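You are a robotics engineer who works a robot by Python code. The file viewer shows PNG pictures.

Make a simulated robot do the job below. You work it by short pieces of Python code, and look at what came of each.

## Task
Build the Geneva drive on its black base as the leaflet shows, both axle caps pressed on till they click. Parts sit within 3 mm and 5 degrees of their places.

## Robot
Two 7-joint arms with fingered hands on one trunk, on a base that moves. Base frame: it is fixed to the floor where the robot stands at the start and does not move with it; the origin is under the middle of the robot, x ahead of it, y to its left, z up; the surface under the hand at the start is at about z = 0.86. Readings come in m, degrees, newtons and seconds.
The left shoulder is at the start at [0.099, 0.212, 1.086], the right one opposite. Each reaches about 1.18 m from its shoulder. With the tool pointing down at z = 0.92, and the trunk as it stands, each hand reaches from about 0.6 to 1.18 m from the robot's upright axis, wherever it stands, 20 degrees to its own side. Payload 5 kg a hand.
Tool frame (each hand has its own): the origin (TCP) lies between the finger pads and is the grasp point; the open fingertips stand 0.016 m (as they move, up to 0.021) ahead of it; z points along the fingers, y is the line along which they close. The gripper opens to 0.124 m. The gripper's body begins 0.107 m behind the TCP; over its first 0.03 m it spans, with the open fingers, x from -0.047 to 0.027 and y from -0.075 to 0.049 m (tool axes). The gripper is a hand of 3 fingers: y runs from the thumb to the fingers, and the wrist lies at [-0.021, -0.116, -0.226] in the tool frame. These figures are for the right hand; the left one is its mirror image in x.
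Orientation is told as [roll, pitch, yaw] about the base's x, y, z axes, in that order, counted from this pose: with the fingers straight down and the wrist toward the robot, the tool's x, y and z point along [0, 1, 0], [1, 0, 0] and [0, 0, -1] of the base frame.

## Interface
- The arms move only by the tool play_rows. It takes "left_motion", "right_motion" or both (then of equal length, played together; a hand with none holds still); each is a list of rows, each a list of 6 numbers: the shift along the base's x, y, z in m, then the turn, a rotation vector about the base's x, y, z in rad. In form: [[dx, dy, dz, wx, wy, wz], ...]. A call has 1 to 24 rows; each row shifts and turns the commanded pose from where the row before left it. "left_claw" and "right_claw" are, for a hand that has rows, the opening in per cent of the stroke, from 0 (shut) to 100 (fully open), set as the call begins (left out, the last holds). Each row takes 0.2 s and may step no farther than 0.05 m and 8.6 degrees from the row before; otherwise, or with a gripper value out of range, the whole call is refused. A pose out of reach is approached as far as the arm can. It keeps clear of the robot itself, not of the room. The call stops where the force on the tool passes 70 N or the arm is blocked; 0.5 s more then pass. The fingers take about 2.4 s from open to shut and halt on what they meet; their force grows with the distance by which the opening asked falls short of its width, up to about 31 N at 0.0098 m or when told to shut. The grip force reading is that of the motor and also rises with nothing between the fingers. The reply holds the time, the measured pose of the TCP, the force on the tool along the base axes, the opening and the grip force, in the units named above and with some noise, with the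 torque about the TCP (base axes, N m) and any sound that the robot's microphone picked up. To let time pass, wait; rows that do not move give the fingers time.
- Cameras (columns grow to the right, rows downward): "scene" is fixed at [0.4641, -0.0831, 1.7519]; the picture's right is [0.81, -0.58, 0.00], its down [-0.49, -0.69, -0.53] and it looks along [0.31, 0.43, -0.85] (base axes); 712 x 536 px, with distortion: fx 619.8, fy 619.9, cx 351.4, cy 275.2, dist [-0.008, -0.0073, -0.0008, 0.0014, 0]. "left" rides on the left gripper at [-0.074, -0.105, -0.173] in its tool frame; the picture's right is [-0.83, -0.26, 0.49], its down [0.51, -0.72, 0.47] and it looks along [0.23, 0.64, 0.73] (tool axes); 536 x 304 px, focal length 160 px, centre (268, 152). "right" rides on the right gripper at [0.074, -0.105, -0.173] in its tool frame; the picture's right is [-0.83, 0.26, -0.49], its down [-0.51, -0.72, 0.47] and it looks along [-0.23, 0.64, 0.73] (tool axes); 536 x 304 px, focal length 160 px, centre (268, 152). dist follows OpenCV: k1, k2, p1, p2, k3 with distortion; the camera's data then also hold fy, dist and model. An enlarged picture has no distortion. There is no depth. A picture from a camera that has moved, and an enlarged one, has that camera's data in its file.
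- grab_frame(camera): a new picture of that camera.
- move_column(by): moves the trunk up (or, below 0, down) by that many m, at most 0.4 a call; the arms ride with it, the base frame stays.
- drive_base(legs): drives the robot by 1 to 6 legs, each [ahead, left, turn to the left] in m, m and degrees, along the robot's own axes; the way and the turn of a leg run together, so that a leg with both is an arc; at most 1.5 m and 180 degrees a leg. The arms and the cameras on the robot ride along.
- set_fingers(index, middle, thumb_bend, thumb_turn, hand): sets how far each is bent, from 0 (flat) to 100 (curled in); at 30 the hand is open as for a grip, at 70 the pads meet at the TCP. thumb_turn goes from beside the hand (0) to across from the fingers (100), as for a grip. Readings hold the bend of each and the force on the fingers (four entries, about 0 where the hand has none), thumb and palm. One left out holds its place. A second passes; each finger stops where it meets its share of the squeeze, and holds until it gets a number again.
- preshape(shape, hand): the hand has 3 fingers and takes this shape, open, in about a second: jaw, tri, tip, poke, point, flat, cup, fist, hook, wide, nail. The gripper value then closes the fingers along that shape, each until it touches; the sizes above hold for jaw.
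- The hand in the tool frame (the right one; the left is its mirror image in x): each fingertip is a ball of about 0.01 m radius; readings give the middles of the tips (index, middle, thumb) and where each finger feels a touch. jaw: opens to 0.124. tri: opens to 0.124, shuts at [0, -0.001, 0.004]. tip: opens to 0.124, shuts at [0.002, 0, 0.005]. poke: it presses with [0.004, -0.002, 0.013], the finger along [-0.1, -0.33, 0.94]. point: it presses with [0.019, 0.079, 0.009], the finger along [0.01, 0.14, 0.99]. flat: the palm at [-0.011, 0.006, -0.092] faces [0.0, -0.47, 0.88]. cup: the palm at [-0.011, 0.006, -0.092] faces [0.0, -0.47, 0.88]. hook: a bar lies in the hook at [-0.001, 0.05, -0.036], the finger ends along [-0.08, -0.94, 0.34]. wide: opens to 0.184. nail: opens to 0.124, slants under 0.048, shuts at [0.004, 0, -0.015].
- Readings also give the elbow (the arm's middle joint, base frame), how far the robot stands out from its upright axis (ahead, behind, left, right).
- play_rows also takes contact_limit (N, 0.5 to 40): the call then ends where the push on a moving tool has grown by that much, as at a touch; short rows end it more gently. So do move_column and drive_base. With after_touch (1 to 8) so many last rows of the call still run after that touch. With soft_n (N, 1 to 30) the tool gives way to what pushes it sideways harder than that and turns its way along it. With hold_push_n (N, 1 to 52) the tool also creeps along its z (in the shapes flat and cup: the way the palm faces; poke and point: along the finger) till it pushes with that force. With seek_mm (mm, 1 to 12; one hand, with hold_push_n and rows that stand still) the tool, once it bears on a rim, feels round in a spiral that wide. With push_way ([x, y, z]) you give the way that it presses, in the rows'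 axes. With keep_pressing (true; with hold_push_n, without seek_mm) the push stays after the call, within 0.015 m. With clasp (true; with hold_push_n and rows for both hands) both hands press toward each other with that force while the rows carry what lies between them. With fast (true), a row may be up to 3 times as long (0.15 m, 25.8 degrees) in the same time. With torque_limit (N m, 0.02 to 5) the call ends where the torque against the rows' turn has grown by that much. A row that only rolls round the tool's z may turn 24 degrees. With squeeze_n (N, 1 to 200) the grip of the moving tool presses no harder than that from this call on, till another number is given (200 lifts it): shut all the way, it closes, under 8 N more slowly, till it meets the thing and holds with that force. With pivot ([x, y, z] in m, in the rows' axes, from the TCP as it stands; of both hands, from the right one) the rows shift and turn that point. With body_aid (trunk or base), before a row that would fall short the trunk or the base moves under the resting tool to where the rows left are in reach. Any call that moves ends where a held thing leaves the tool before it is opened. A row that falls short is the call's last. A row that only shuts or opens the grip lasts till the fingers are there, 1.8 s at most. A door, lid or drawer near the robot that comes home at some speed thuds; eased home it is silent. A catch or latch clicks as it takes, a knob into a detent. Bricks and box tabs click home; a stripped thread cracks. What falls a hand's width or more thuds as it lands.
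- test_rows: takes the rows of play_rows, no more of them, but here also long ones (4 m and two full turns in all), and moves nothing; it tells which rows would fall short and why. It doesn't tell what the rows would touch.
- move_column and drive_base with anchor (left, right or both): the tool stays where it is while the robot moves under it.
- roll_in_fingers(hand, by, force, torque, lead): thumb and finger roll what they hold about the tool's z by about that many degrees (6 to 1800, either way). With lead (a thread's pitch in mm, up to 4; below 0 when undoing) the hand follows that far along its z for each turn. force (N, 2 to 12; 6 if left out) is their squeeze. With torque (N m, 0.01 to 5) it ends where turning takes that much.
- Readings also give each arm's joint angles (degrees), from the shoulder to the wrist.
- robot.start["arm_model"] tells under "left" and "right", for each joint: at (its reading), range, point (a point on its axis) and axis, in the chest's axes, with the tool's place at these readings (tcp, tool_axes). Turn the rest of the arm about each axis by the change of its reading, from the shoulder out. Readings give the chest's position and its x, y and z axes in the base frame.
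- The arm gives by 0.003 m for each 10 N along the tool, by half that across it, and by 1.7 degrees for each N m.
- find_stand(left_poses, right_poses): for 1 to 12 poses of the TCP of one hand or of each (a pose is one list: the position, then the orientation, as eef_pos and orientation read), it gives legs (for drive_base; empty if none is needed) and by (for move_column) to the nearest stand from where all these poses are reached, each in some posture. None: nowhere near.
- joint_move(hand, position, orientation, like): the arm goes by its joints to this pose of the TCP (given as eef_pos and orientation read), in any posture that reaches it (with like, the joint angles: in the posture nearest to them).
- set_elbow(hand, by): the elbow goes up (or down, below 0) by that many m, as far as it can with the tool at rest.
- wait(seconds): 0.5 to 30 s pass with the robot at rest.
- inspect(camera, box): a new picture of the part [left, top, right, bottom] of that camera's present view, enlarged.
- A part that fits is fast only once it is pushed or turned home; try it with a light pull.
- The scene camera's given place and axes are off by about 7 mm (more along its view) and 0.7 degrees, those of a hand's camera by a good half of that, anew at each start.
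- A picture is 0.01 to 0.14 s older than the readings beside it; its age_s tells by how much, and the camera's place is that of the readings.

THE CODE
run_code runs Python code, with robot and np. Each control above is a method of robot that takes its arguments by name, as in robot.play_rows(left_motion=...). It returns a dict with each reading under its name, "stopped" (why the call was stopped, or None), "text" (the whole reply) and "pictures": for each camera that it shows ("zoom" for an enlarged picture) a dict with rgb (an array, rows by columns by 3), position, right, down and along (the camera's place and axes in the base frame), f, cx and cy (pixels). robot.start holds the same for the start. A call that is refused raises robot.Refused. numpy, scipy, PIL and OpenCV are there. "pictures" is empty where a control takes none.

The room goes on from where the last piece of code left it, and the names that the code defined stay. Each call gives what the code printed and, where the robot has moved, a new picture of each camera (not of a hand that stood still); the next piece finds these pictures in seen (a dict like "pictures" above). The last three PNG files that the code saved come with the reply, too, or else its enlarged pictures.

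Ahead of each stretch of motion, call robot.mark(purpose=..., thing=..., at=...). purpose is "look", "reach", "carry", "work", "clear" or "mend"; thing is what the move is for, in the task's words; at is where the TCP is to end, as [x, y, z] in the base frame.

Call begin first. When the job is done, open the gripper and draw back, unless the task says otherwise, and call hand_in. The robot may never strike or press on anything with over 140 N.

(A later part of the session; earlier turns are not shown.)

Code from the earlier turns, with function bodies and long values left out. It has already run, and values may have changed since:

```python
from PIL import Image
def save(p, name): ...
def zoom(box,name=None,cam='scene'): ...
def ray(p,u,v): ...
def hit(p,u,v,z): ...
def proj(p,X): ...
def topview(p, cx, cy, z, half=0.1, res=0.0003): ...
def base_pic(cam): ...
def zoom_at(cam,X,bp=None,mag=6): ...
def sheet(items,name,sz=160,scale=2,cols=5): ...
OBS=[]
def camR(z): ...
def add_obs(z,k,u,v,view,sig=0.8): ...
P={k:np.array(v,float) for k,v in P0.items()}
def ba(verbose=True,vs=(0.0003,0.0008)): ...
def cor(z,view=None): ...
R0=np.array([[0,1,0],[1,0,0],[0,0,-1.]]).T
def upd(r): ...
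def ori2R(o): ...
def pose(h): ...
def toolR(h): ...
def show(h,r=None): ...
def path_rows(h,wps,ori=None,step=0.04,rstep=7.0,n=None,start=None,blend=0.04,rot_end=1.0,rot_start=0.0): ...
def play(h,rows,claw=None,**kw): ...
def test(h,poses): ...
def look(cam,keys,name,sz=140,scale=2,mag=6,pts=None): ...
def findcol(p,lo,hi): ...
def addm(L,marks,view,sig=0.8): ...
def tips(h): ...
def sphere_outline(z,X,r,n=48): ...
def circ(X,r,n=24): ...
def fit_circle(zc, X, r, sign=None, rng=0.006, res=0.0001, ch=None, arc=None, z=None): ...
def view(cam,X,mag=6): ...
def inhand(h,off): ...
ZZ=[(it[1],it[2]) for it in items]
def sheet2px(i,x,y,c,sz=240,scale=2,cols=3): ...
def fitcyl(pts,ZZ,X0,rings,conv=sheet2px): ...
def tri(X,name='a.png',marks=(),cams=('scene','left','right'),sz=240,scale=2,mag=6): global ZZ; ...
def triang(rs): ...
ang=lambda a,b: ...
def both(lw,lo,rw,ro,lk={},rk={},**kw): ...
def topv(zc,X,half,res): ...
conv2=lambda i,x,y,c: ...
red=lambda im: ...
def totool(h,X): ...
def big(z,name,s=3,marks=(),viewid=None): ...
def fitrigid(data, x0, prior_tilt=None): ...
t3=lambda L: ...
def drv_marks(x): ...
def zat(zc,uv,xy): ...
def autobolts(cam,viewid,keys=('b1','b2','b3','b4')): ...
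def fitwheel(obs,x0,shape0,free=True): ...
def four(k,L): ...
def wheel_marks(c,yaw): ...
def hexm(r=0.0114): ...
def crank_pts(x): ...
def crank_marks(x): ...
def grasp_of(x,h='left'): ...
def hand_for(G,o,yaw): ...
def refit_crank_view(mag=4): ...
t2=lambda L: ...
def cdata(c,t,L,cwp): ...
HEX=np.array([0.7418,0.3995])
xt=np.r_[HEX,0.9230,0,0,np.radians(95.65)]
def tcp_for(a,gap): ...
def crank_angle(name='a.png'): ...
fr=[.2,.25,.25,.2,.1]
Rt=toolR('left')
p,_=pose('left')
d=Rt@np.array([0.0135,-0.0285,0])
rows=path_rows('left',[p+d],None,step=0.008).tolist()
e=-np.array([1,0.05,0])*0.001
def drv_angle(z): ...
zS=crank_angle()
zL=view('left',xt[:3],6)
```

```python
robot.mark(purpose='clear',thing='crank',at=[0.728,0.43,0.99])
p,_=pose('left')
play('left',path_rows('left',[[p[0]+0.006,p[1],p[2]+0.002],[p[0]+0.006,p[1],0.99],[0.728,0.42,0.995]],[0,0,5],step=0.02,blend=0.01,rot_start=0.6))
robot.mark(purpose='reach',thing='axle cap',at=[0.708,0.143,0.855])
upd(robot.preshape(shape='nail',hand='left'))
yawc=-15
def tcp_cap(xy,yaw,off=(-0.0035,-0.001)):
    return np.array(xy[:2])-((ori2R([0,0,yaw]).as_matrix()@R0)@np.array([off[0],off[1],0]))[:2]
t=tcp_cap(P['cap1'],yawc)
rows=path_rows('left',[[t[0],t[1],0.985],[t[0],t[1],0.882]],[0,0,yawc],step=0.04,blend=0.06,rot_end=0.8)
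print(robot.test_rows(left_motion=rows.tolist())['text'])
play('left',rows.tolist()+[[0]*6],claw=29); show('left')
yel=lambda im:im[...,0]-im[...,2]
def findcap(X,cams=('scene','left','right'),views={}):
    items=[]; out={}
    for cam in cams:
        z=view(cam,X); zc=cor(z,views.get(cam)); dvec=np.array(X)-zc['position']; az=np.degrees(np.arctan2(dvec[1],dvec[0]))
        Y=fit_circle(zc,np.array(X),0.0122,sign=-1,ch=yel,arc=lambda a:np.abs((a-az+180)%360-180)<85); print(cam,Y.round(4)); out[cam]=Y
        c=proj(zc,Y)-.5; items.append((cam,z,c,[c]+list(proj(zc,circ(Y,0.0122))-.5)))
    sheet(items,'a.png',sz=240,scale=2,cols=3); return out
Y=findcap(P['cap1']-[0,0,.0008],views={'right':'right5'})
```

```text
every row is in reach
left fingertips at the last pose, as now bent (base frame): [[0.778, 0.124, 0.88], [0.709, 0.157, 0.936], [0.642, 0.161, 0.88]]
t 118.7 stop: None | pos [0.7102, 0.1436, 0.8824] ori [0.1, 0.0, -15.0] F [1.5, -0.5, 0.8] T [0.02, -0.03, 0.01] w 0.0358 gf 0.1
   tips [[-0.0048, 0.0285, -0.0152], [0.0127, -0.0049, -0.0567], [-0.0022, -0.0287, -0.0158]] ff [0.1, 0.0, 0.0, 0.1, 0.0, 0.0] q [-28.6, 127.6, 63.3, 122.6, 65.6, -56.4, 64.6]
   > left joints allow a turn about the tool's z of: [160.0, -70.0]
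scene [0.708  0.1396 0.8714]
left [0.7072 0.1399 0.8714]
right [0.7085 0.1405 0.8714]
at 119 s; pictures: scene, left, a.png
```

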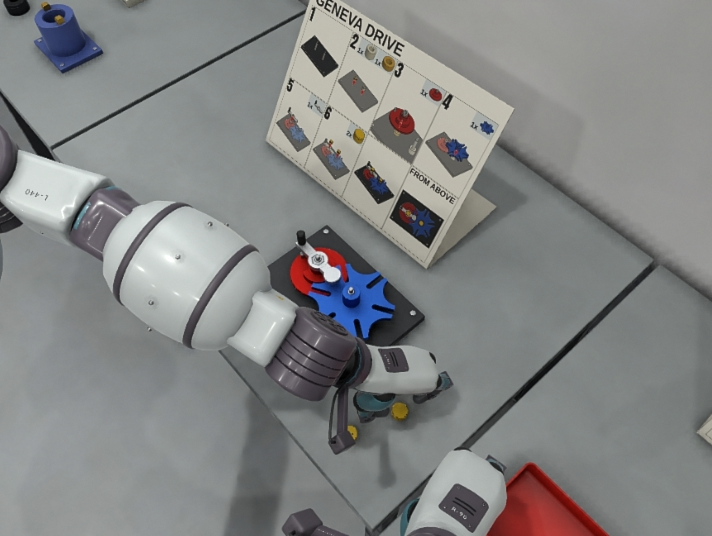

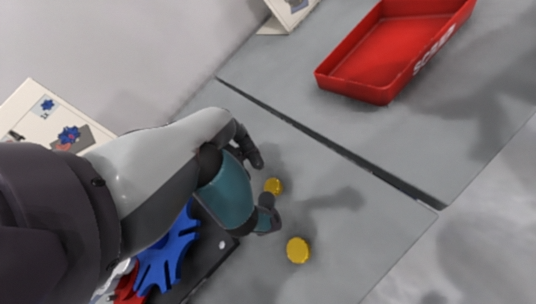

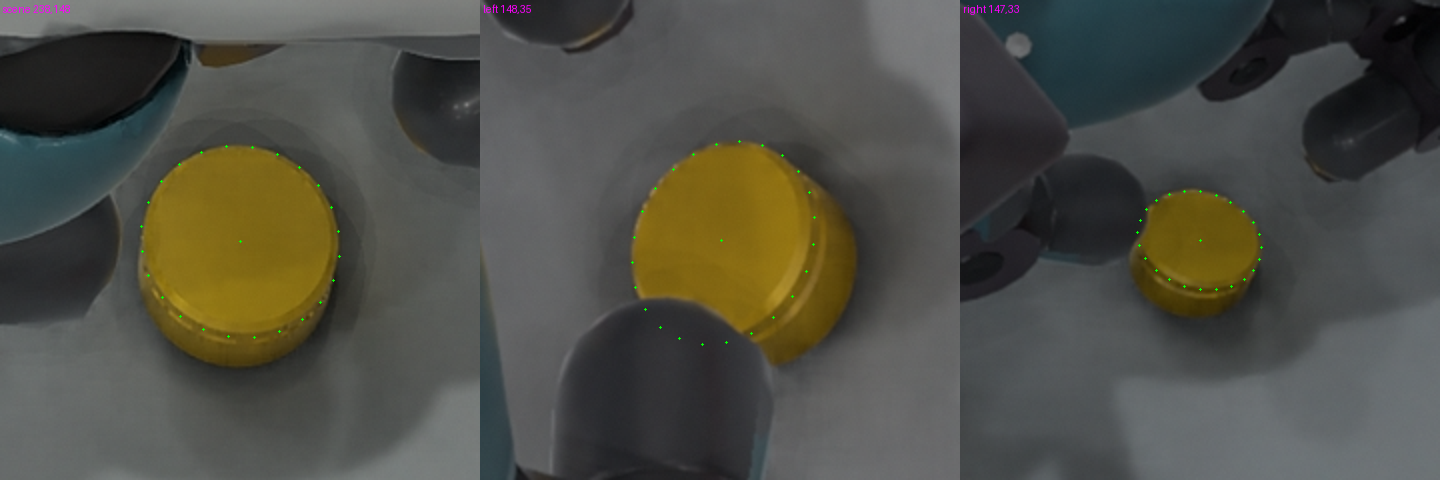

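```python
t=tcp_cap([0.7074,0.1398],yawc,(-0.0037,-0.001)); p,_=pose('left'); d=np.r_[t,0.862]-p; print(t)
play('left',[list(d*0.25)+[0,0,0]]*4+[[0,0,-0.0025,0,0,0]]*4,contact_limit=3); show('left')
print(totool('left',[0.7074,0.1398,0.866]))
tri(P['cap1'],'a.png',mag=5)
```

```text
[0.70932356 0.14311511]
t 121.2 stop: stopped in row 8 (left hand): the force on the tool changed by as much as was asked; the commanded pose now lies on the row's line, as far along as the tool got | pos [0.7111, 0.1435, 0.8566] ori [0.0, -0.1, -15.0] F [-0.6, -0.8, 3.6] T [-0.01, -0.05, 0.0] w 0.0351 gf 0.0
   tips [[-0.0041, 0.0282, -0.0134], [0.0127, -0.0049, -0.0567], [-0.0022, -0.0287, -0.0158]] ff [2.7, 0.0, 0.0, 0.0, 0.1, 0.1] q [-30.5, 127.9, 61.9, 122.7, 62.0, -54.9, 66.7]
   > left_touch: [[-0.0088, 0.023, -0.0034], -, -]
   > left joints allow a turn about the tool's z of: [160.0, -80.0]
   > stopped in row 8 (left hand): the force on the tool changed by as much as was asked; the commanded pose now lies on the row's line, as far along as the tool got
[-0.00453156 -0.00259989 -0.00940455]
at 121 s; pictures: scene, left, a.png
```

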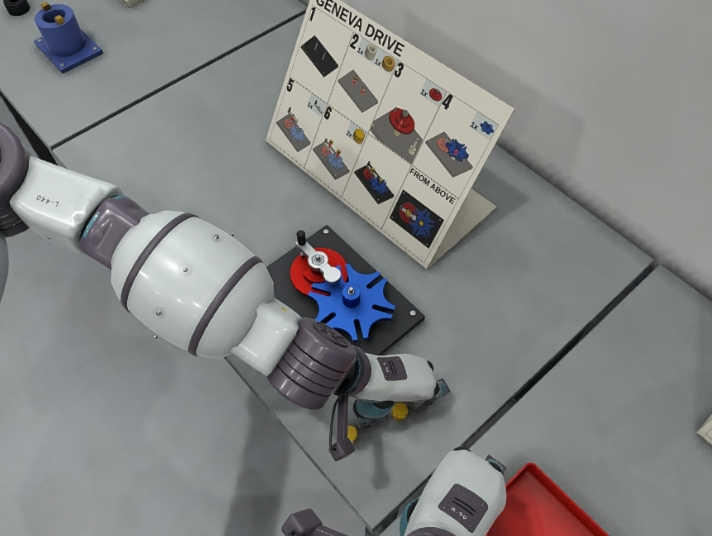

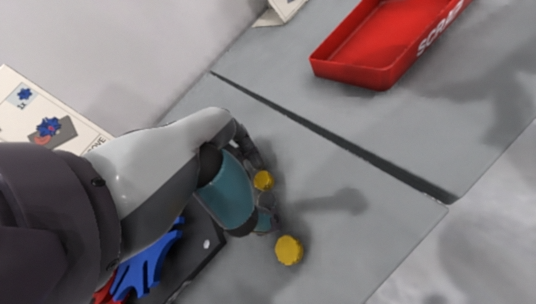

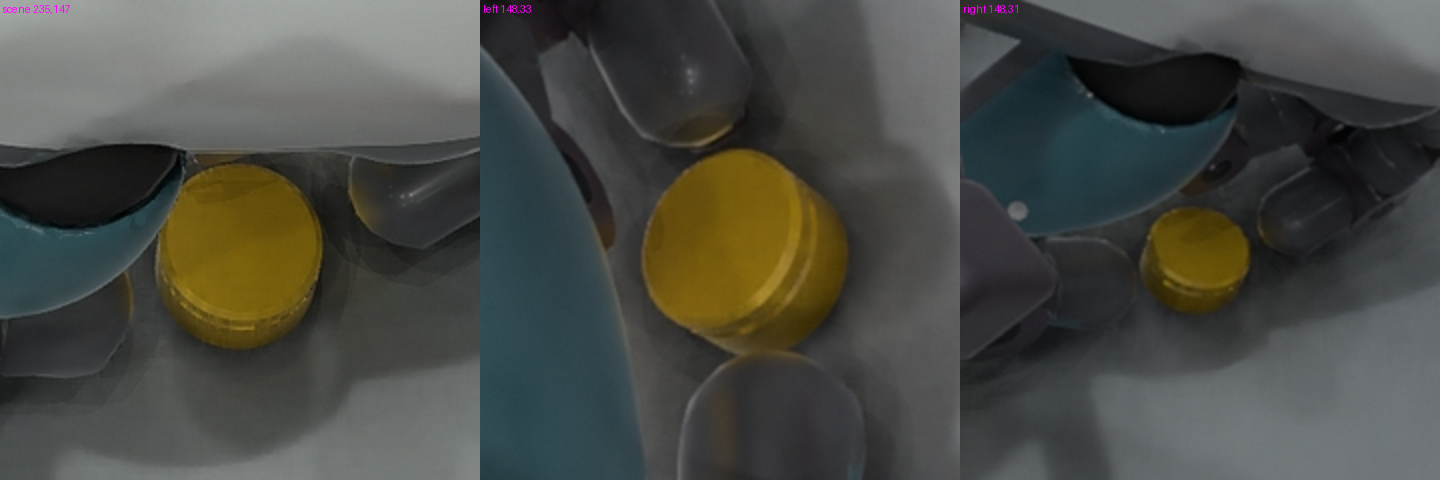

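```python
Rt=toolR('left'); w=-np.radians(2.4)*Rt[:,0]; piv=Rt@np.array([-0.0088,0.023,-0.0034]); d=Rt@np.array([-0.0006,-0.001,0])
play('left',[list(d/2)+list(w/2)]*2,pivot=list(piv)); show('left')
play('left',[[0]*6]*5,claw=0,squeeze_n=8,hold_push_n=2); show('left')
tri(P['cap1'],'a.png',mag=5)
```

```text
t 122.1 stop: None | pos [0.7084, 0.1427, 0.8547] ori [-0.2, -2.2, -14.9] F [1.8, 0.5, 3.9] T [-0.06, -0.04, 0.0] w 0.035 gf 0.0
   tips [[-0.0034, 0.0288, -0.0141], [0.0127, -0.0049, -0.0567], [-0.0022, -0.0287, -0.0158]] ff [2.5, 0.1, 0.1, 0.1, 0.7, 0.0] q [-30.9, 126.9, 62.0, 124.2, 58.4, -54.5, 69.1]
   > left_touch: [[-0.0099, 0.0245, -0.0033], -, [-0.003, -0.0291, -0.0062]]
   > left joints allow a turn about the tool's z of: [170.0, -80.0]
t 123.6 stop: None | pos [0.7076, 0.142, 0.8561] ori [-0.1, -2.1, -15.0] F [-0.3, 0.1, 1.2] T [-0.03, 0.03, 0.01] w 0.019 gf 7.5
   tips [[-0.0046, 0.017, -0.0156], [0.0131, -0.0052, -0.0619], [-0.0032, -0.0221, -0.0166]] ff [5.7, 0.0, 0.1, 0.0, 5.7, 0.0] q [-30.9, 127.0, 61.9, 124.3, 58.5, -54.5, 69.0]
   > left_mean force: [0.3, 0.0, 1.26]
   > left_touch: [[-0.0039, 0.0103, -0.0147], -, [-0.0019, -0.0125, -0.0166]]
   > right_mean force: [0.12, 0.01, 0.12]
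   > left joints allow a turn about the tool's z of: [170.0, -80.0]
at 124 s; pictures: scene, left, a.png
```

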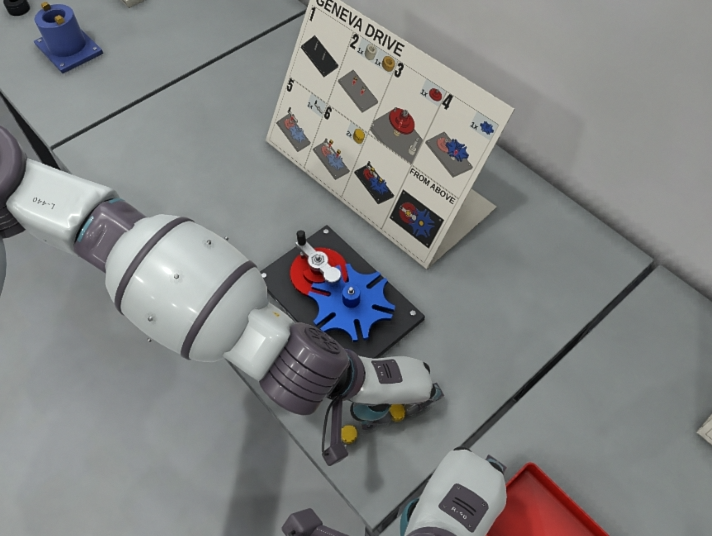

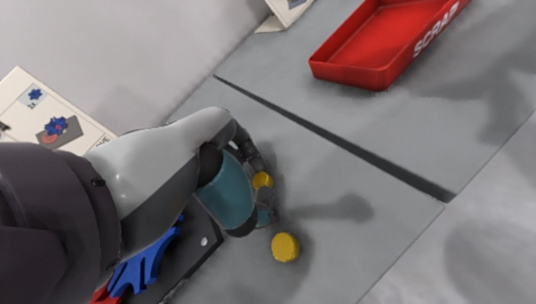

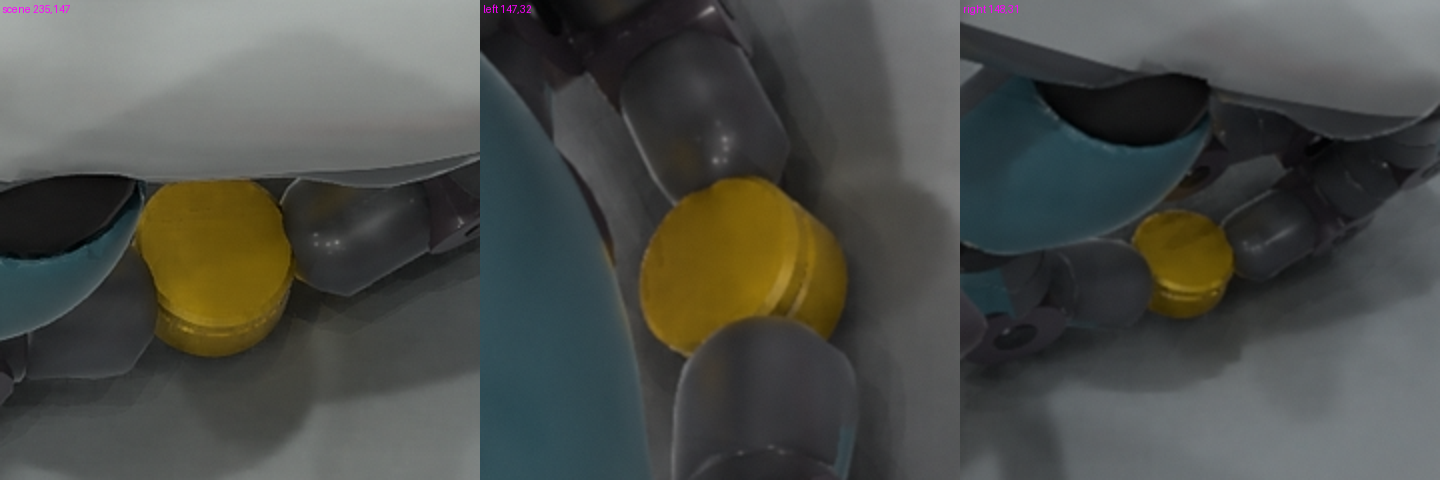

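```python
play('left',[[0]*6]*6,claw=0,squeeze_n=3,hold_push_n=9); show('left')
play('left',[[0]*6]*4,claw=0,squeeze_n=9); show('left')
tri(P['cap1'],'a.png',mag=5)
```

```text
t 124.9 stop: None | pos [0.709, 0.1424, 0.8549] ori [-0.1, -2.6, -15.1] F [0.2, 0.6, 9.3] T [-0.03, 0.07, 0.02] w 0.0188 gf 2.6
   tips [[-0.0046, 0.017, -0.0156], [0.0121, -0.004, -0.065], [-0.0032, -0.0221, -0.0166]] ff [8.7, 0.1, 0.1, 0.0, 10.1, 0.1] q [-31.0, 126.9, 61.8, 124.3, 57.9, -54.2, 69.3]
   > left_mean force: [-1.1, 0.13, 8.02]
   > left_touch: [[-0.0067, 0.0106, -0.0113], -, [-0.0016, -0.0166, -0.0118]]
   > right_mean force: [0.08, 0.12, 0.25]
   > left joints allow a turn about the tool's z of: [170.0, -80.0]
t 125.8 stop: None | pos [0.7089, 0.1424, 0.8547] ori [-0.2, -2.4, -15.2] F [-0.8, 1.2, 9.2] T [-0.01, 0.11, -0.01] w 0.0188 gf 8.9
   tips [[-0.0046, 0.017, -0.0156], [0.0113, -0.0032, -0.0704], [-0.0032, -0.0221, -0.0166]] ff [9.6, 0.0, 0.1, 0.0, 13.4, 0.0] q [-31.0, 127.0, 61.8, 124.3, 58.0, -54.2, 69.2]
   > left_mean force: [-0.84, 0.77, 8.85]
   > left_touch: [[-0.0048, 0.0094, -0.013], -, [-0.0011, -0.0172, -0.0121]]
   > right_mean force: [0.18, -0.05, -0.3]
   > left joints allow a turn about the tool's z of: [170.0, -80.0]
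at 126 s; pictures: scene, a.png
```

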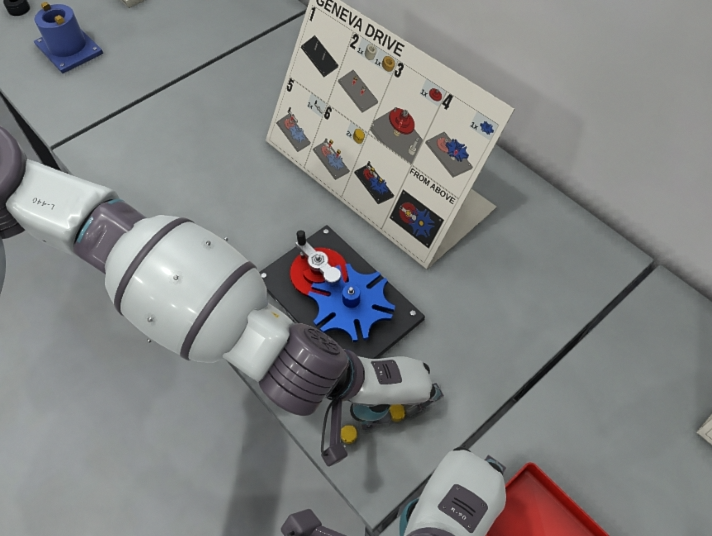

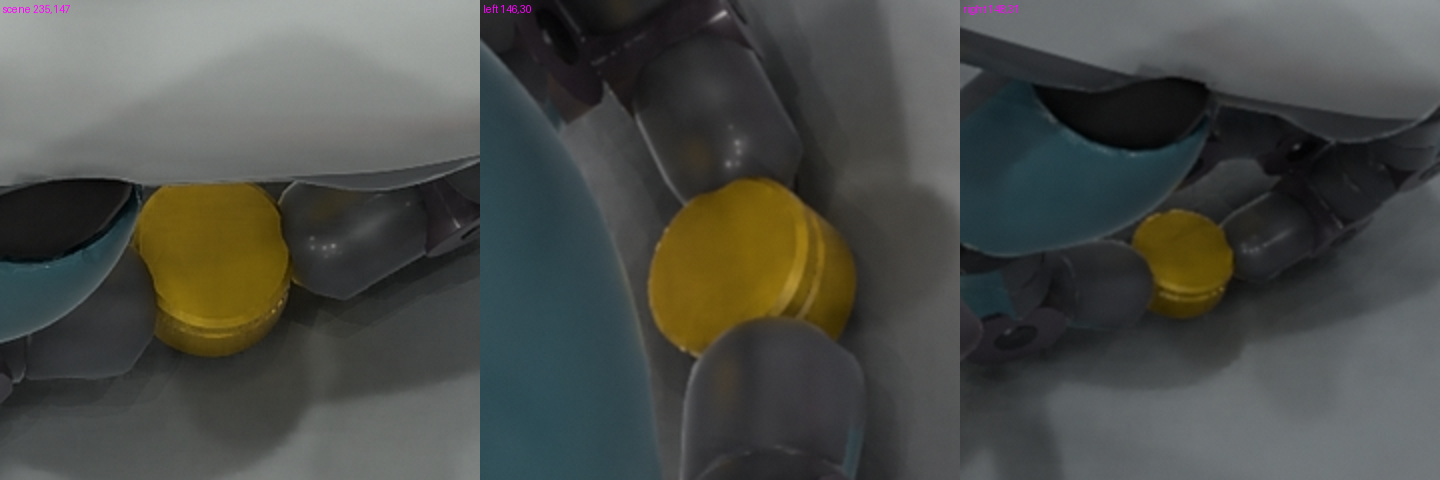

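```python
robot.mark(purpose='carry',thing='axle cap',at=[0.743,0.403,0.92])
cap_t=np.array([-0.0035,-0.001,-0.0185])
def carry_cap(axle,yaw,tilt):
    p,r=pose('left'); ori=[tilt[0],tilt[1],yaw]; off=(ori2R(ori).as_matrix()@R0)@cap_t
    tgt=np.r_[P[axle][:2]-off[:2],0.9345]
    up=[[0,0,0.006,0,0,0],[0,0,0.008,0,0,0],[0,0,0.008,0,0,0]]
    rows=path_rows('left',[[p[0],p[1],0.962],[tgt[0],tgt[1],0.962],tgt],ori=ori,start=(p+[0,0,.022-0.0022],r),step=0.03,blend=0.05,rot_start=0.1,rot_end=0.9)
    play('left',up+rows.tolist()+[[0]*6]); show('left')
carry_cap('t1',5.6,(-0.2,-2.3))
Xc=inhand('left',cap_t); print(Xc)
def capviews(X,marks,sz=240):
    global ZZ
    items=[]
    for cam,vw in [('scene',None),('left',None),('right','right5')]:
        z=view(cam,X,6); zc=cor(z,vw); c=proj(zc,X)-.5
        items.append((cam,z,c,[m for M in marks for m in np.atleast_2d(proj(zc,M)-.5)]))
    sheet(items,'a.png',sz=sz,scale=2,cols=3); ZZ=[(it[1],it[2]) for it in items]
capviews(Xc-[0,0,.012],[circ(np.r_[P['t1'][:2],Xc[2]],0.0112),circ(np.r_[P['t1'][:2],Xc[2]-0.013],0.0122),circ(np.r_[P['t1'][:2],0.9245],0.005,12)])
```

```text
t 129.7 stop: None | pos [0.7432, 0.4044, 0.9316] ori [0.1, -2.6, 5.9] F [0.7, 0.1, 0.5] T [0.0, -0.02, -0.02] w 0.0167 gf 3.8
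   tips [[-0.0045, 0.0168, -0.0136], [0.0123, -0.0033, -0.0667], [-0.0028, -0.0226, -0.0156]] ff [4.2, 0.1, 0.0, 0.0, 3.8, 0.0] q [-20.5, 106.8, 60.0, 114.6, 68.5, -61.5, 53.1]
   > left_touch: [[-0.0043, 0.0097, -0.014], -, [-0.0028, -0.0147, -0.0154]]
   > left joints allow a turn about the tool's z of: [200.0, -130.0]
[0.74173492 0.4006975  0.95002946]
at 130 s; pictures: scene, left, a.png
```

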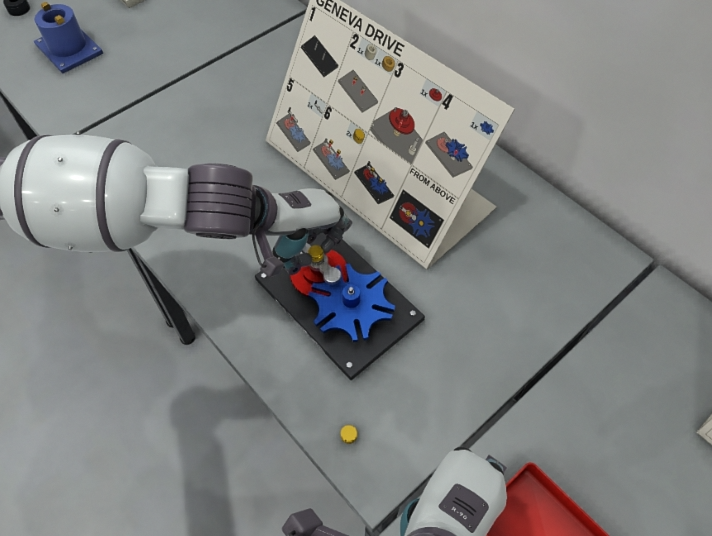

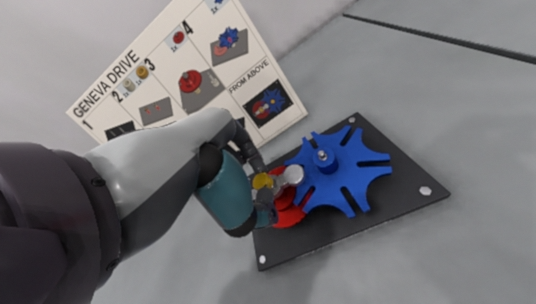

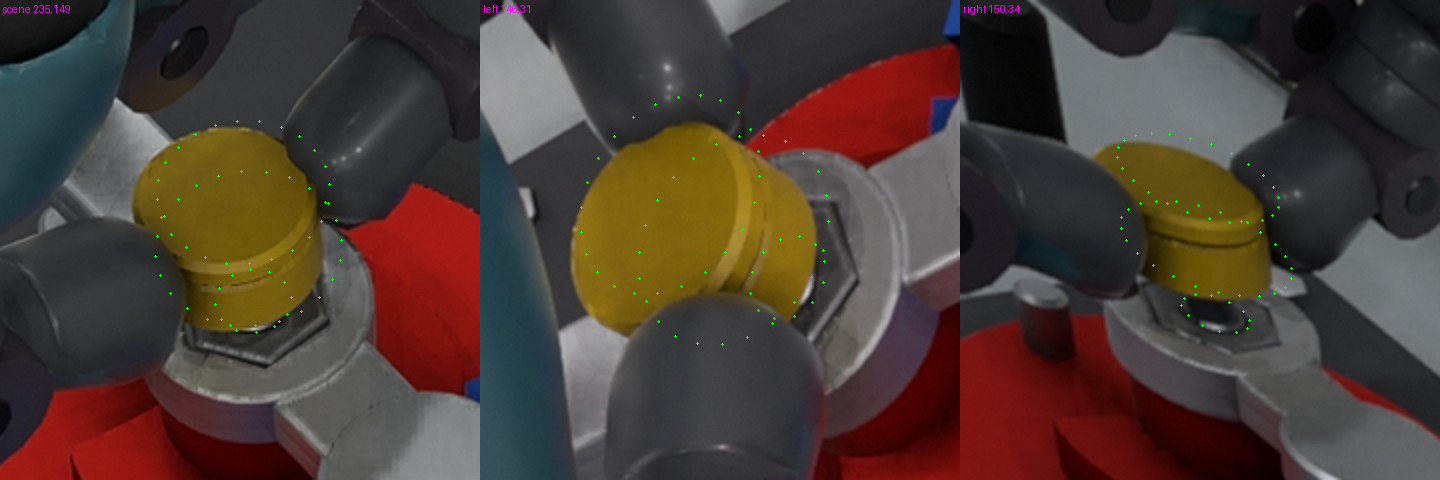

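```python
zS=view('scene',Xc-[0,0,.012],6); zL=view('left',Xc-[0,0,.012],6); zR=view('right',Xc-[0,0,.012],6)
def crop3(zs,X,name,sz=150,sc=4):
    items=[(z['cam'],z,proj(cor(z),X)-.5,[]) for z in zs]; sheet(items,name,sz=sz,scale=sc,cols=3)
    return lambda i,L:[sheet2px(i,a,b,items[i][2],sz,sc) for a,b in L]
cv=crop3([zS,zL,zR],Xc-[0.002,0,.008],'a.png')
autobolts('left','left6'); autobolts('right','right6'); add_obs(view('right',P['t2']),'t2',0,0,'tmp'); OBS.pop()
Lr=look('right',['t2'],'b.png'); Ll=look('left',['t2'],'c.png')
```

```text
left [('b2', array([0.3, 1.3]), 64), ('b3', array([0.4, 1.2]), 60), ('b4', array([0.2, 1.3]), 60)]
right [('b1', array([-0.7, -2. ]), 51), ('b2', array([-1.4, -1. ]), 68), ('b3', array([-1.3, -0.9]), 63), ('b4', array([-1.2, -1.2]), 65)]
at 130 s; pictures: a.png, b.png, c.png
```

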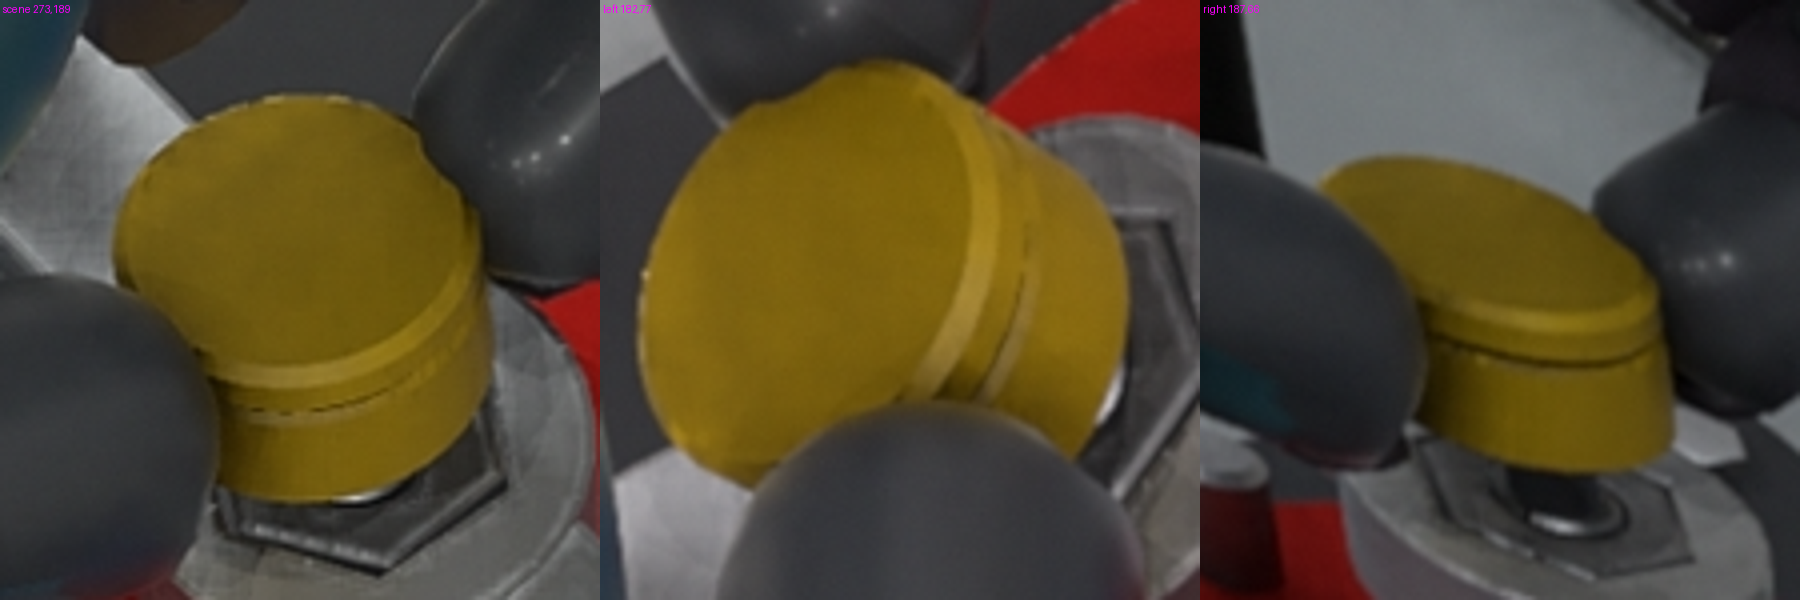

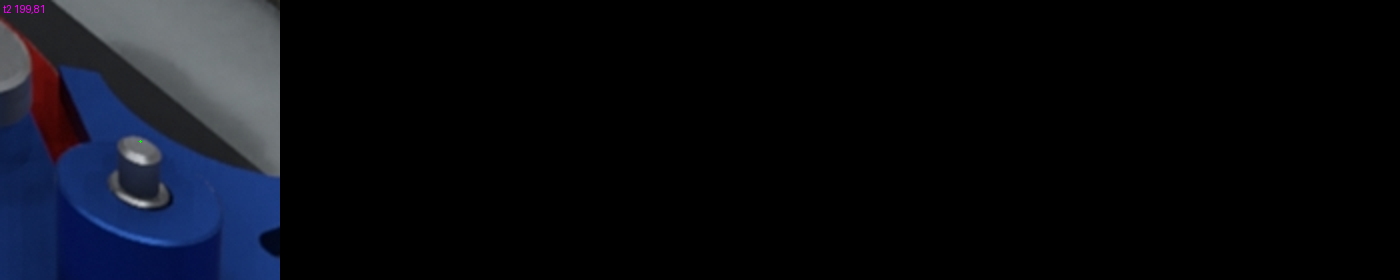

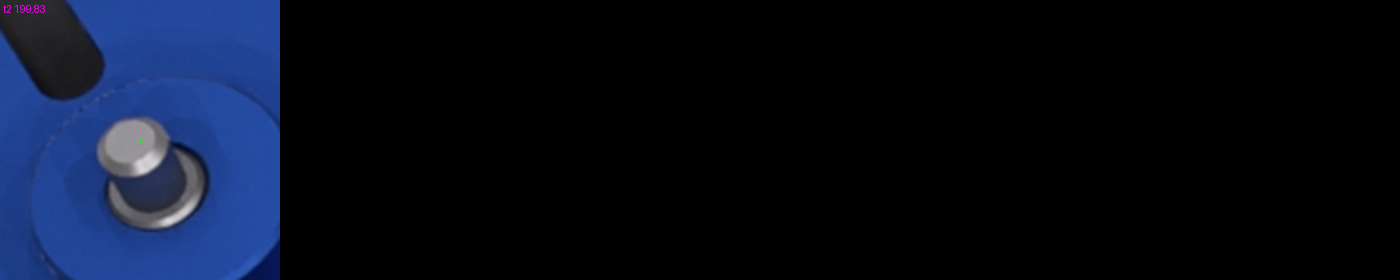

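```python
addm(Lr,dict(t2=(139,147)),'right6',0.6); addm(Ll,dict(t2=(130,141)),'left6',0.6)
ba(False,vs=(0.0008,0.001)); print(P['t1'],P['t2'])
cS,cL,cR=cor(zS),cor(zL,'left6'),cor(zR,'right6')
def capdata(c,i,cv,top,ch,bot): return [(c,'ring',(0.0112,0),cv(i,top)),(c,'ring',(0.0122,-0.001),cv(i,ch)),(c,'ring',(0.0120,-0.0135),cv(i,bot))]
data=capdata(cS,0,cv,[(240,362),(310,366),(380,342),(440,295),(464,245),(124,245),(150,178),(220,118),(310,101)],[(114,245),(250,385),(330,384),(400,355),(460,295)],[(225,488),(300,501),(380,490),(450,440),(490,380)])
data+=capdata(cL,1,cv,[(905,392),(950,310),(970,220),(950,135),(648,310),(665,225),(720,135),(680,440)],[(935,398),(980,320),(998,225),(980,140)],[(1078,455),(1115,375),(1129,290),(1110,215)])
data+=capdata(cR,2,cv,[(1420,290),(1500,310),(1590,312),(1640,290),(1360,160),(1430,157),(1520,180),(1590,215)],[(1430,310),(1520,331),(1600,332),(1650,312)],[(1430,432),(1500,463),(1590,474),(1660,455)])
xk,nk=fitrigid(data,np.r_[Xc,0,0,0]); print('bottom',xk[:3]-0.0135*nk)
fitrigid(data[:3]+data[6:],xk); fitrigid(data[3:],xk)
```

```text
[0.74209657 0.39973987 0.93407835] [0.750036   0.3203914  0.93411065]
origin [0.7405 0.4024 0.9475] n [-0.017  0.093  0.996] yaw 0.0 rms 0.21
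bottom [0.74071469 0.40118279 0.93405988]
origin [0.7405 0.4024 0.9476] n [-0.021  0.086  0.996] yaw 0.0 rms 0.22
origin [0.7403 0.4025 0.9475] n [-0.02   0.09   0.996] yaw 0.0 rms 0.18
at 130 s; pictures: none, as the robot has not moved
```

```python
p,_=pose('left'); B=xk[:3]-0.0135*nk; capB=totool('left',B); d=P['t1'][:2]-B[:2]; w=np.array([nk[1],-nk[0],0])
play('left',[[d[0]*f,d[1]*f,z,*(w*f)] for f,z in zip((.3,.4,.3),(0.0006,0,0))]+[[0]*6],pivot=list(B-p)); show('left')
Bn=inhand('left',capB); print(Bn)
capviews(Bn,[circ(np.r_[P['t1'][:2],Bn[2]+0.0135],0.0112),circ(np.r_[P['t1'][:2],Bn[2]],0.012),circ(np.r_[P['t1'][:2],0.9245],0.005,12)])
```

```text
t 130.5 stop: None | pos [0.7437, 0.4032, 0.9325] ori [5.3, -2.0, 5.7] F [-0.4, 0.6, -0.1] T [-0.02, 0.02, -0.02] w 0.0166 gf 4.3
   tips [[-0.0045, 0.0168, -0.0136], [0.0123, -0.0033, -0.0667], [-0.0028, -0.0226, -0.0156]] ff [3.6, 0.1, 0.1, 0.0, 3.6, 0.1] q [-19.9, 109.2, 59.2, 114.9, 66.2, -65.1, 53.5]
   > left_touch: [[-0.0032, 0.0099, -0.0143], -, [-0.002, -0.0142, -0.0161]]
   > left joints allow a turn about the tool's z of: [210.0, -130.0]
[0.74126095 0.399774   0.93471174]
at 131 s; pictures: scene, left, a.png
```

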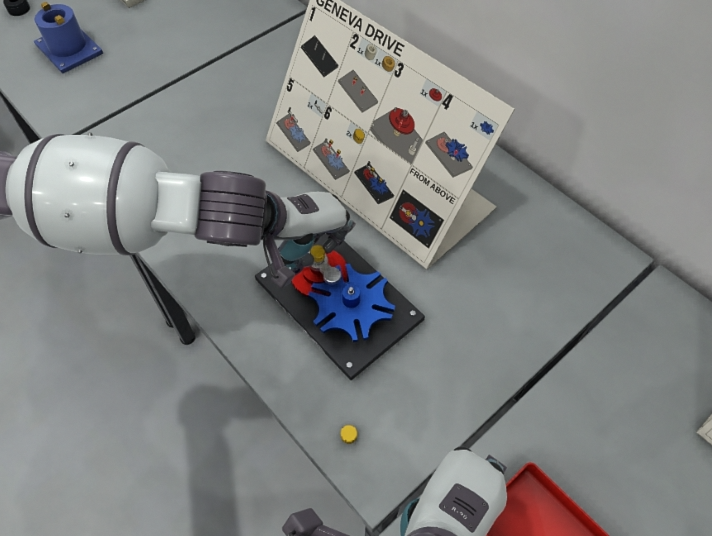

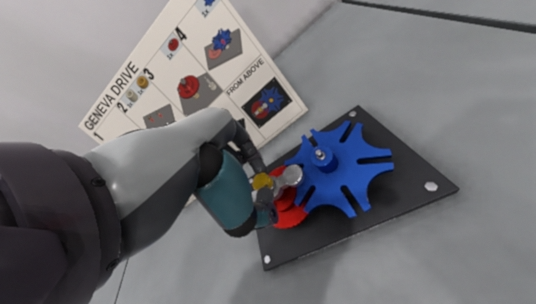

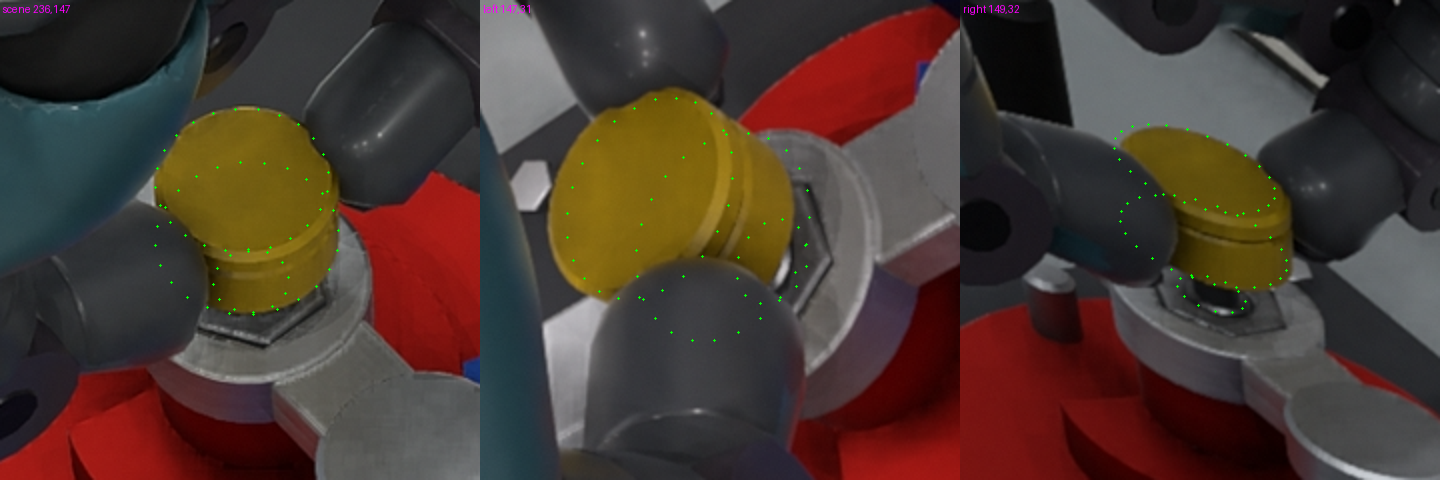

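```python
play('left',[[0,0,-0.0015,0,0,0]]*8,contact_limit=4); show('left')
Bn=inhand('left',capB); print(Bn)
capviews(Bn+[0,0,.003],[circ(np.r_[P['t1'][:2],Bn[2]+0.0135],0.0112),circ(np.r_[P['t1'][:2],Bn[2]],0.012)])
```

```text
t 132.9 stop: stopped in row 8 (left hand): the force on the tool changed by as much as was asked; the commanded pose now lies on the row's line, as far along as the tool got | pos [0.7453, 0.4013, 0.9222] ori [5.2, -2.1, 5.6] F [-0.8, 1.6, 1.4] T [-0.01, 0.01, -0.04] w 0.0168 gf 7.0
   tips [[-0.0048, 0.017, -0.0148], [0.0115, -0.0035, -0.0701], [-0.0033, -0.0216, -0.0174]] ff [5.8, 0.0, 0.1, 0.0, 5.9, 0.1] q [-20.4, 109.2, 58.5, 115.1, 65.3, -64.3, 54.2]
   > left_touch: [[-0.0035, 0.0092, -0.013], -, [-0.0016, -0.0124, -0.0169]]
   > left joints allow a turn about the tool's z of: [210.0, -130.0]
   > stopped in row 8 (left hand): the force on the tool changed by as much as was asked; the commanded pose now lies on the row's line, as far along as the tool got
[0.74285055 0.39788188 0.92441243]
at 133 s; pictures: scene, left, a.png
```

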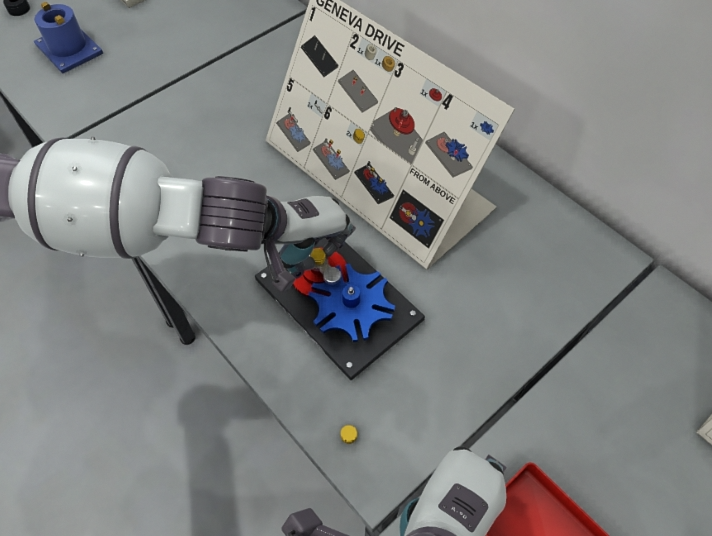

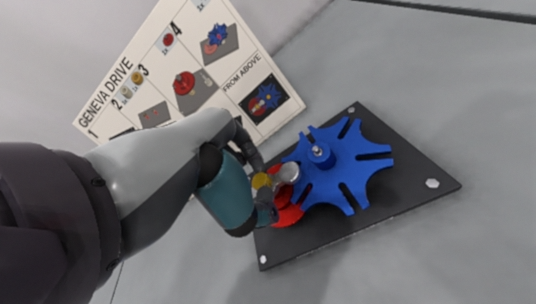

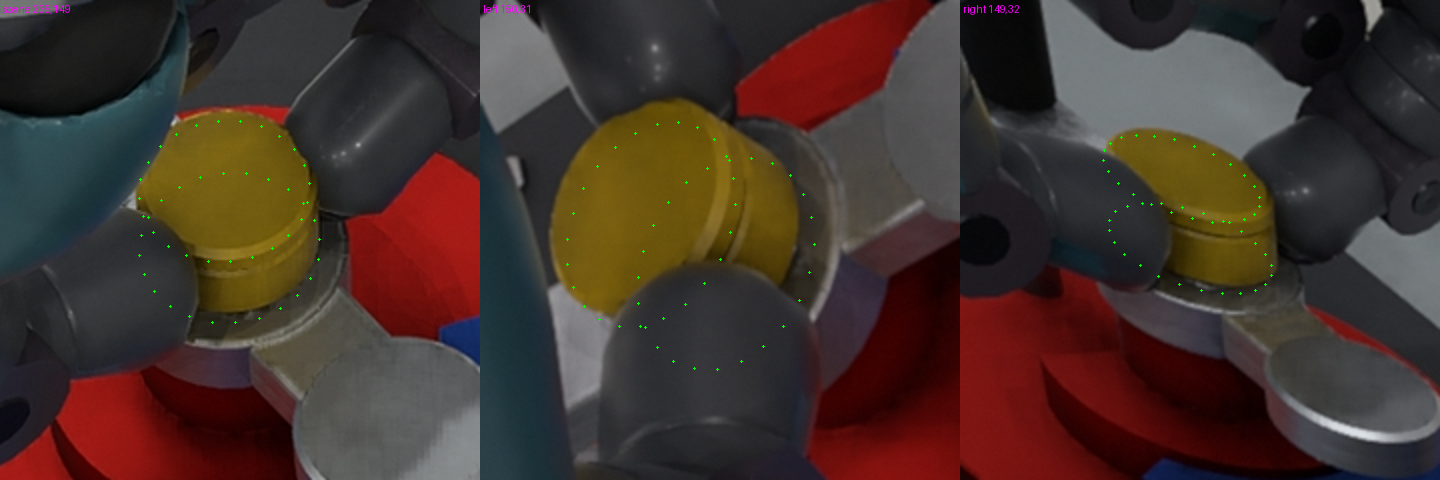

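```python
robot.mark(purpose='clear',thing='axle cap',at=[0.745,0.40,0.965])
play('left',[[0]*6],claw=29); show('left')
robot.mark(purpose='reach',thing='second axle cap',at=[0.629,0.16,0.855])
p,_=pose('left'); yawc=-15
t=tcp_cap(P['cap2'],yawc)
rows=path_rows('left',[[p[0],p[1],0.975],[t[0],t[1],0.975],[t[0],t[1],0.880]],[-0.2,-2.3,yawc],step=0.035,blend=0.03,rot_start=0.15,rot_end=0.8)
print(robot.test_rows(left_motion=rows.tolist())['text'])
play('left',rows.tolist()+[[0]*6]); show('left')
Y=findcap(P['cap2']-[0,0,.0003],views={'right':'right6'})
zR=view('right',xt[:3],6); big(zR,'c.png',2,crank_marks(xt),'right6')
```

```text
t 134.4 stop: None | pos [0.7455, 0.4009, 0.9218] ori [5.2, -2.0, 5.6] F [0.9, 0.0, 0.6] T [0.0, -0.01, 0.03] w 0.0362 gf 0.1
   tips [[-0.0039, 0.0275, -0.0142], [0.0134, -0.0042, -0.058], [-0.0036, -0.0291, -0.0162]] ff [0.1, 0.0, 0.1, 0.0, 0.0, 0.0] q [-20.4, 109.3, 58.5, 115.1, 65.3, -64.3, 54.3]
   > left_mean force: [-0.03, 0.21, 0.26]
   > right_mean force: [0.06, -0.04, 0.0]
   > left joints allow a turn about the tool's z of: [210.0, -130.0]
every row is in reach
left fingertips at the last pose, as now bent (base frame): [[0.654, 0.149, 0.896], [0.626, 0.174, 0.938], [0.6, 0.164, 0.895]]
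t 137.7 stop: None | pos [0.6311, 0.1588, 0.882] ori [-0.2, -2.0, -15.1] F [-0.2, 0.7, -0.2] T [0.03, -0.03, 0.0] w 0.0361 gf 0.0
   tips [[-0.0039, 0.0275, -0.0142], [0.0137, -0.004, -0.0571], [-0.0027, -0.0295, -0.0174]] ff [0.1, 0.1, 0.0, 0.1, 0.1, 0.0] q [-25.5, 120.4, 60.6, 135.3, 59.2, -58.9, 70.9]
   > left joints allow a turn about the tool's z of: [220.0, -100.0]
scene [0.6272 0.1557 0.8713]
left [0.6264 0.1562 0.8713]
right [0.6285 0.1552 0.8713]
at 138 s; pictures: scene, left, a.png, c.png
```

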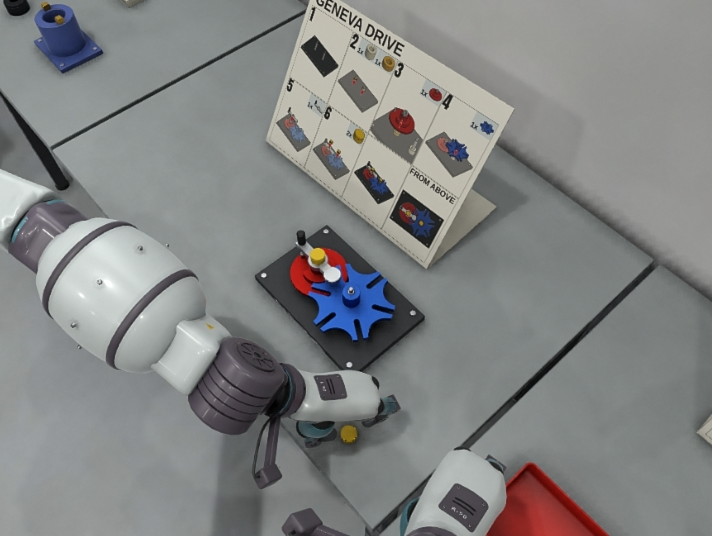

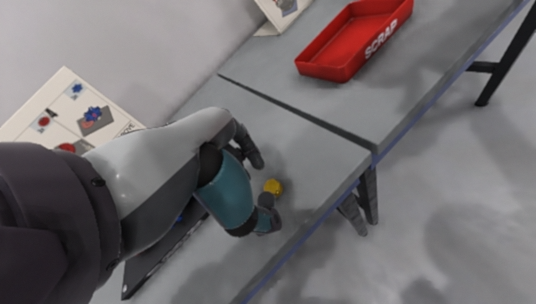

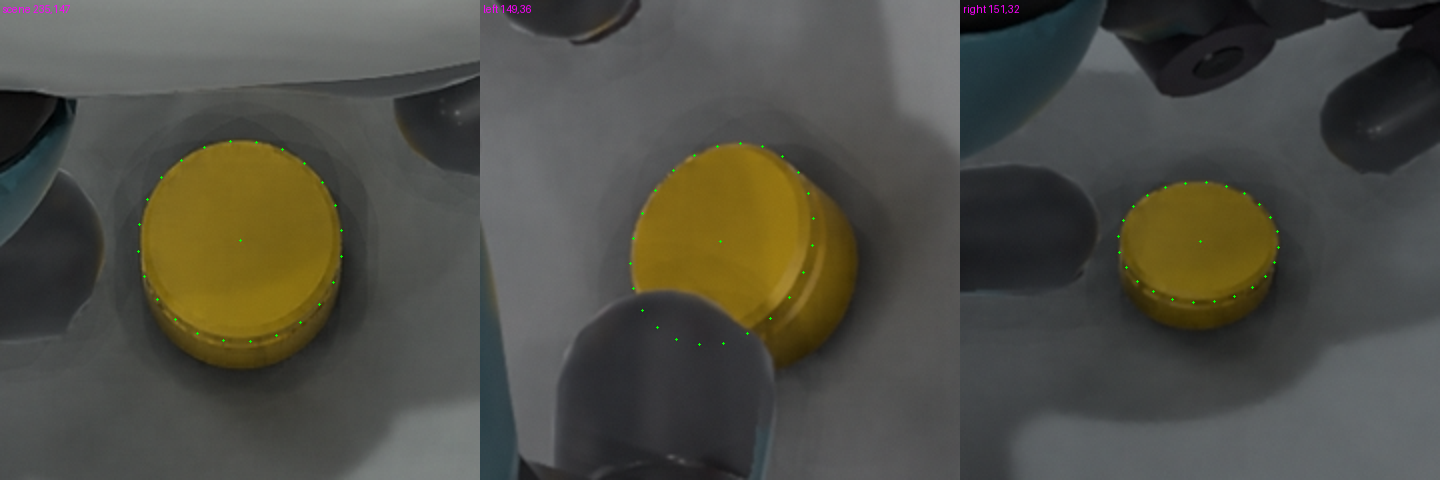

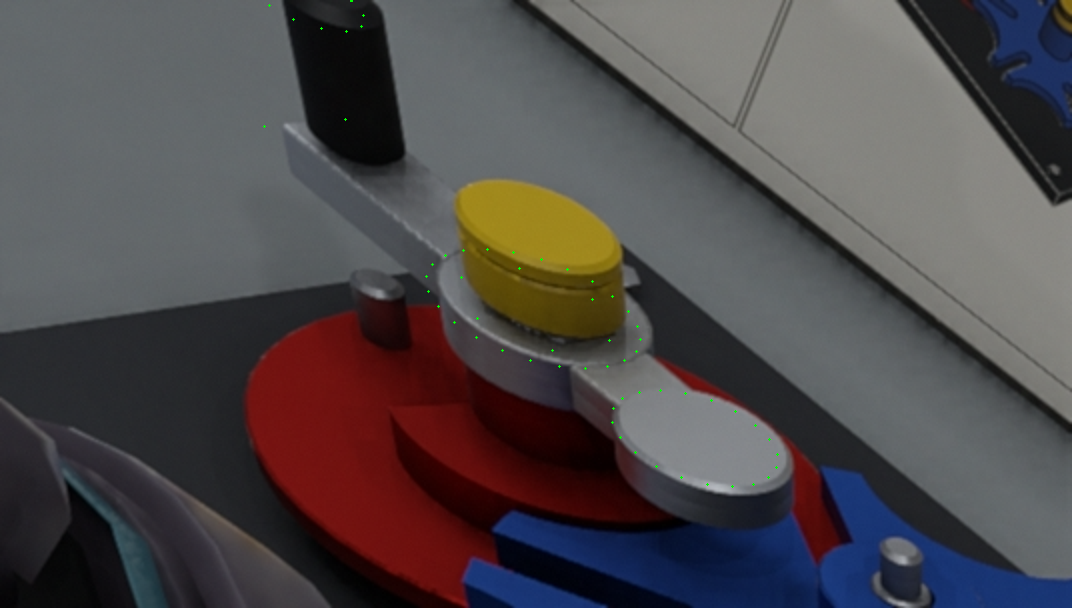

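```python
t=tcp_cap([0.6266,0.156],yawc,(-0.0037,-0.0015)); p,_=pose('left'); d=np.r_[t,0.862]-p; print(t)
w=-np.radians(0.7)*toolR('left')[:,0]
play('left',[list(d*0.25)+list(w/4)]*4+[[0,0,-0.0025,0,0,0]]*5,contact_limit=4); show('left')
print(totool('left',[0.6266,0.156,0.866]))
play('left',[[0]*6]*6,claw=0,squeeze_n=8,hold_push_n=5); show('left')
tri(P['cap2'],'a.png',mag=5)
```

```text
[0.62900652 0.1591857 ]
t 139.9 stop: stopped in row 9 (left hand): the force on the tool changed by as much as was asked; the commanded pose now lies on the row's line, as far along as the tool got | pos [0.6261, 0.1588, 0.8548] ori [-0.4, -2.4, -15.2] F [-0.1, 0.3, 1.7] T [0.01, 0.07, -0.04] w 0.0359 gf 0.1
   tips [[-0.0039, 0.0275, -0.0142], [0.0137, -0.004, -0.0571], [-0.0031, -0.0297, -0.0158]] ff [0.0, 0.0, 0.0, 0.1, 1.7, 0.0] q [-27.4, 119.8, 59.5, 136.2, 54.9, -58.2, 73.0]
   > left_touch: [-, -, [-0.0027, -0.0285, -0.0062]]
   > left joints allow a turn about the tool's z of: [230.0, -100.0]
   > stopped in row 9 (left hand): the force on the tool changed by as much as was asked; the commanded pose now lies on the row's line, as far along as the tool got
[-0.00264865  0.00168458 -0.01112101]
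t 142.7 stop: None | pos [0.6268, 0.1605, 0.8538] ori [-0.2, -2.9, -15.2] F [-1.9, 0.9, 5.4] T [-0.04, 0.08, -0.03] w 0.0185 gf 8.2
   tips [[-0.0052, 0.0174, -0.0149], [0.0124, -0.0042, -0.07], [-0.0031, -0.0222, -0.0171]] ff [8.3, 0.0, 0.0, 0.0, 9.9, 0.0] q [-27.6, 119.9, 59.4, 136.3, 54.2, -58.1, 73.3]
   > left_mean force: [-0.73, 1.01, 5.1]
   > left_touch: [[-0.0065, 0.0096, -0.0143], -, [-0.0028, -0.0167, -0.0134]]
   > right_mean force: [0.01, 0.1, 0.09]
   > left joints allow a turn about the tool's z of: [230.0, -100.0]
at 143 s; pictures: scene, left, a.png
```

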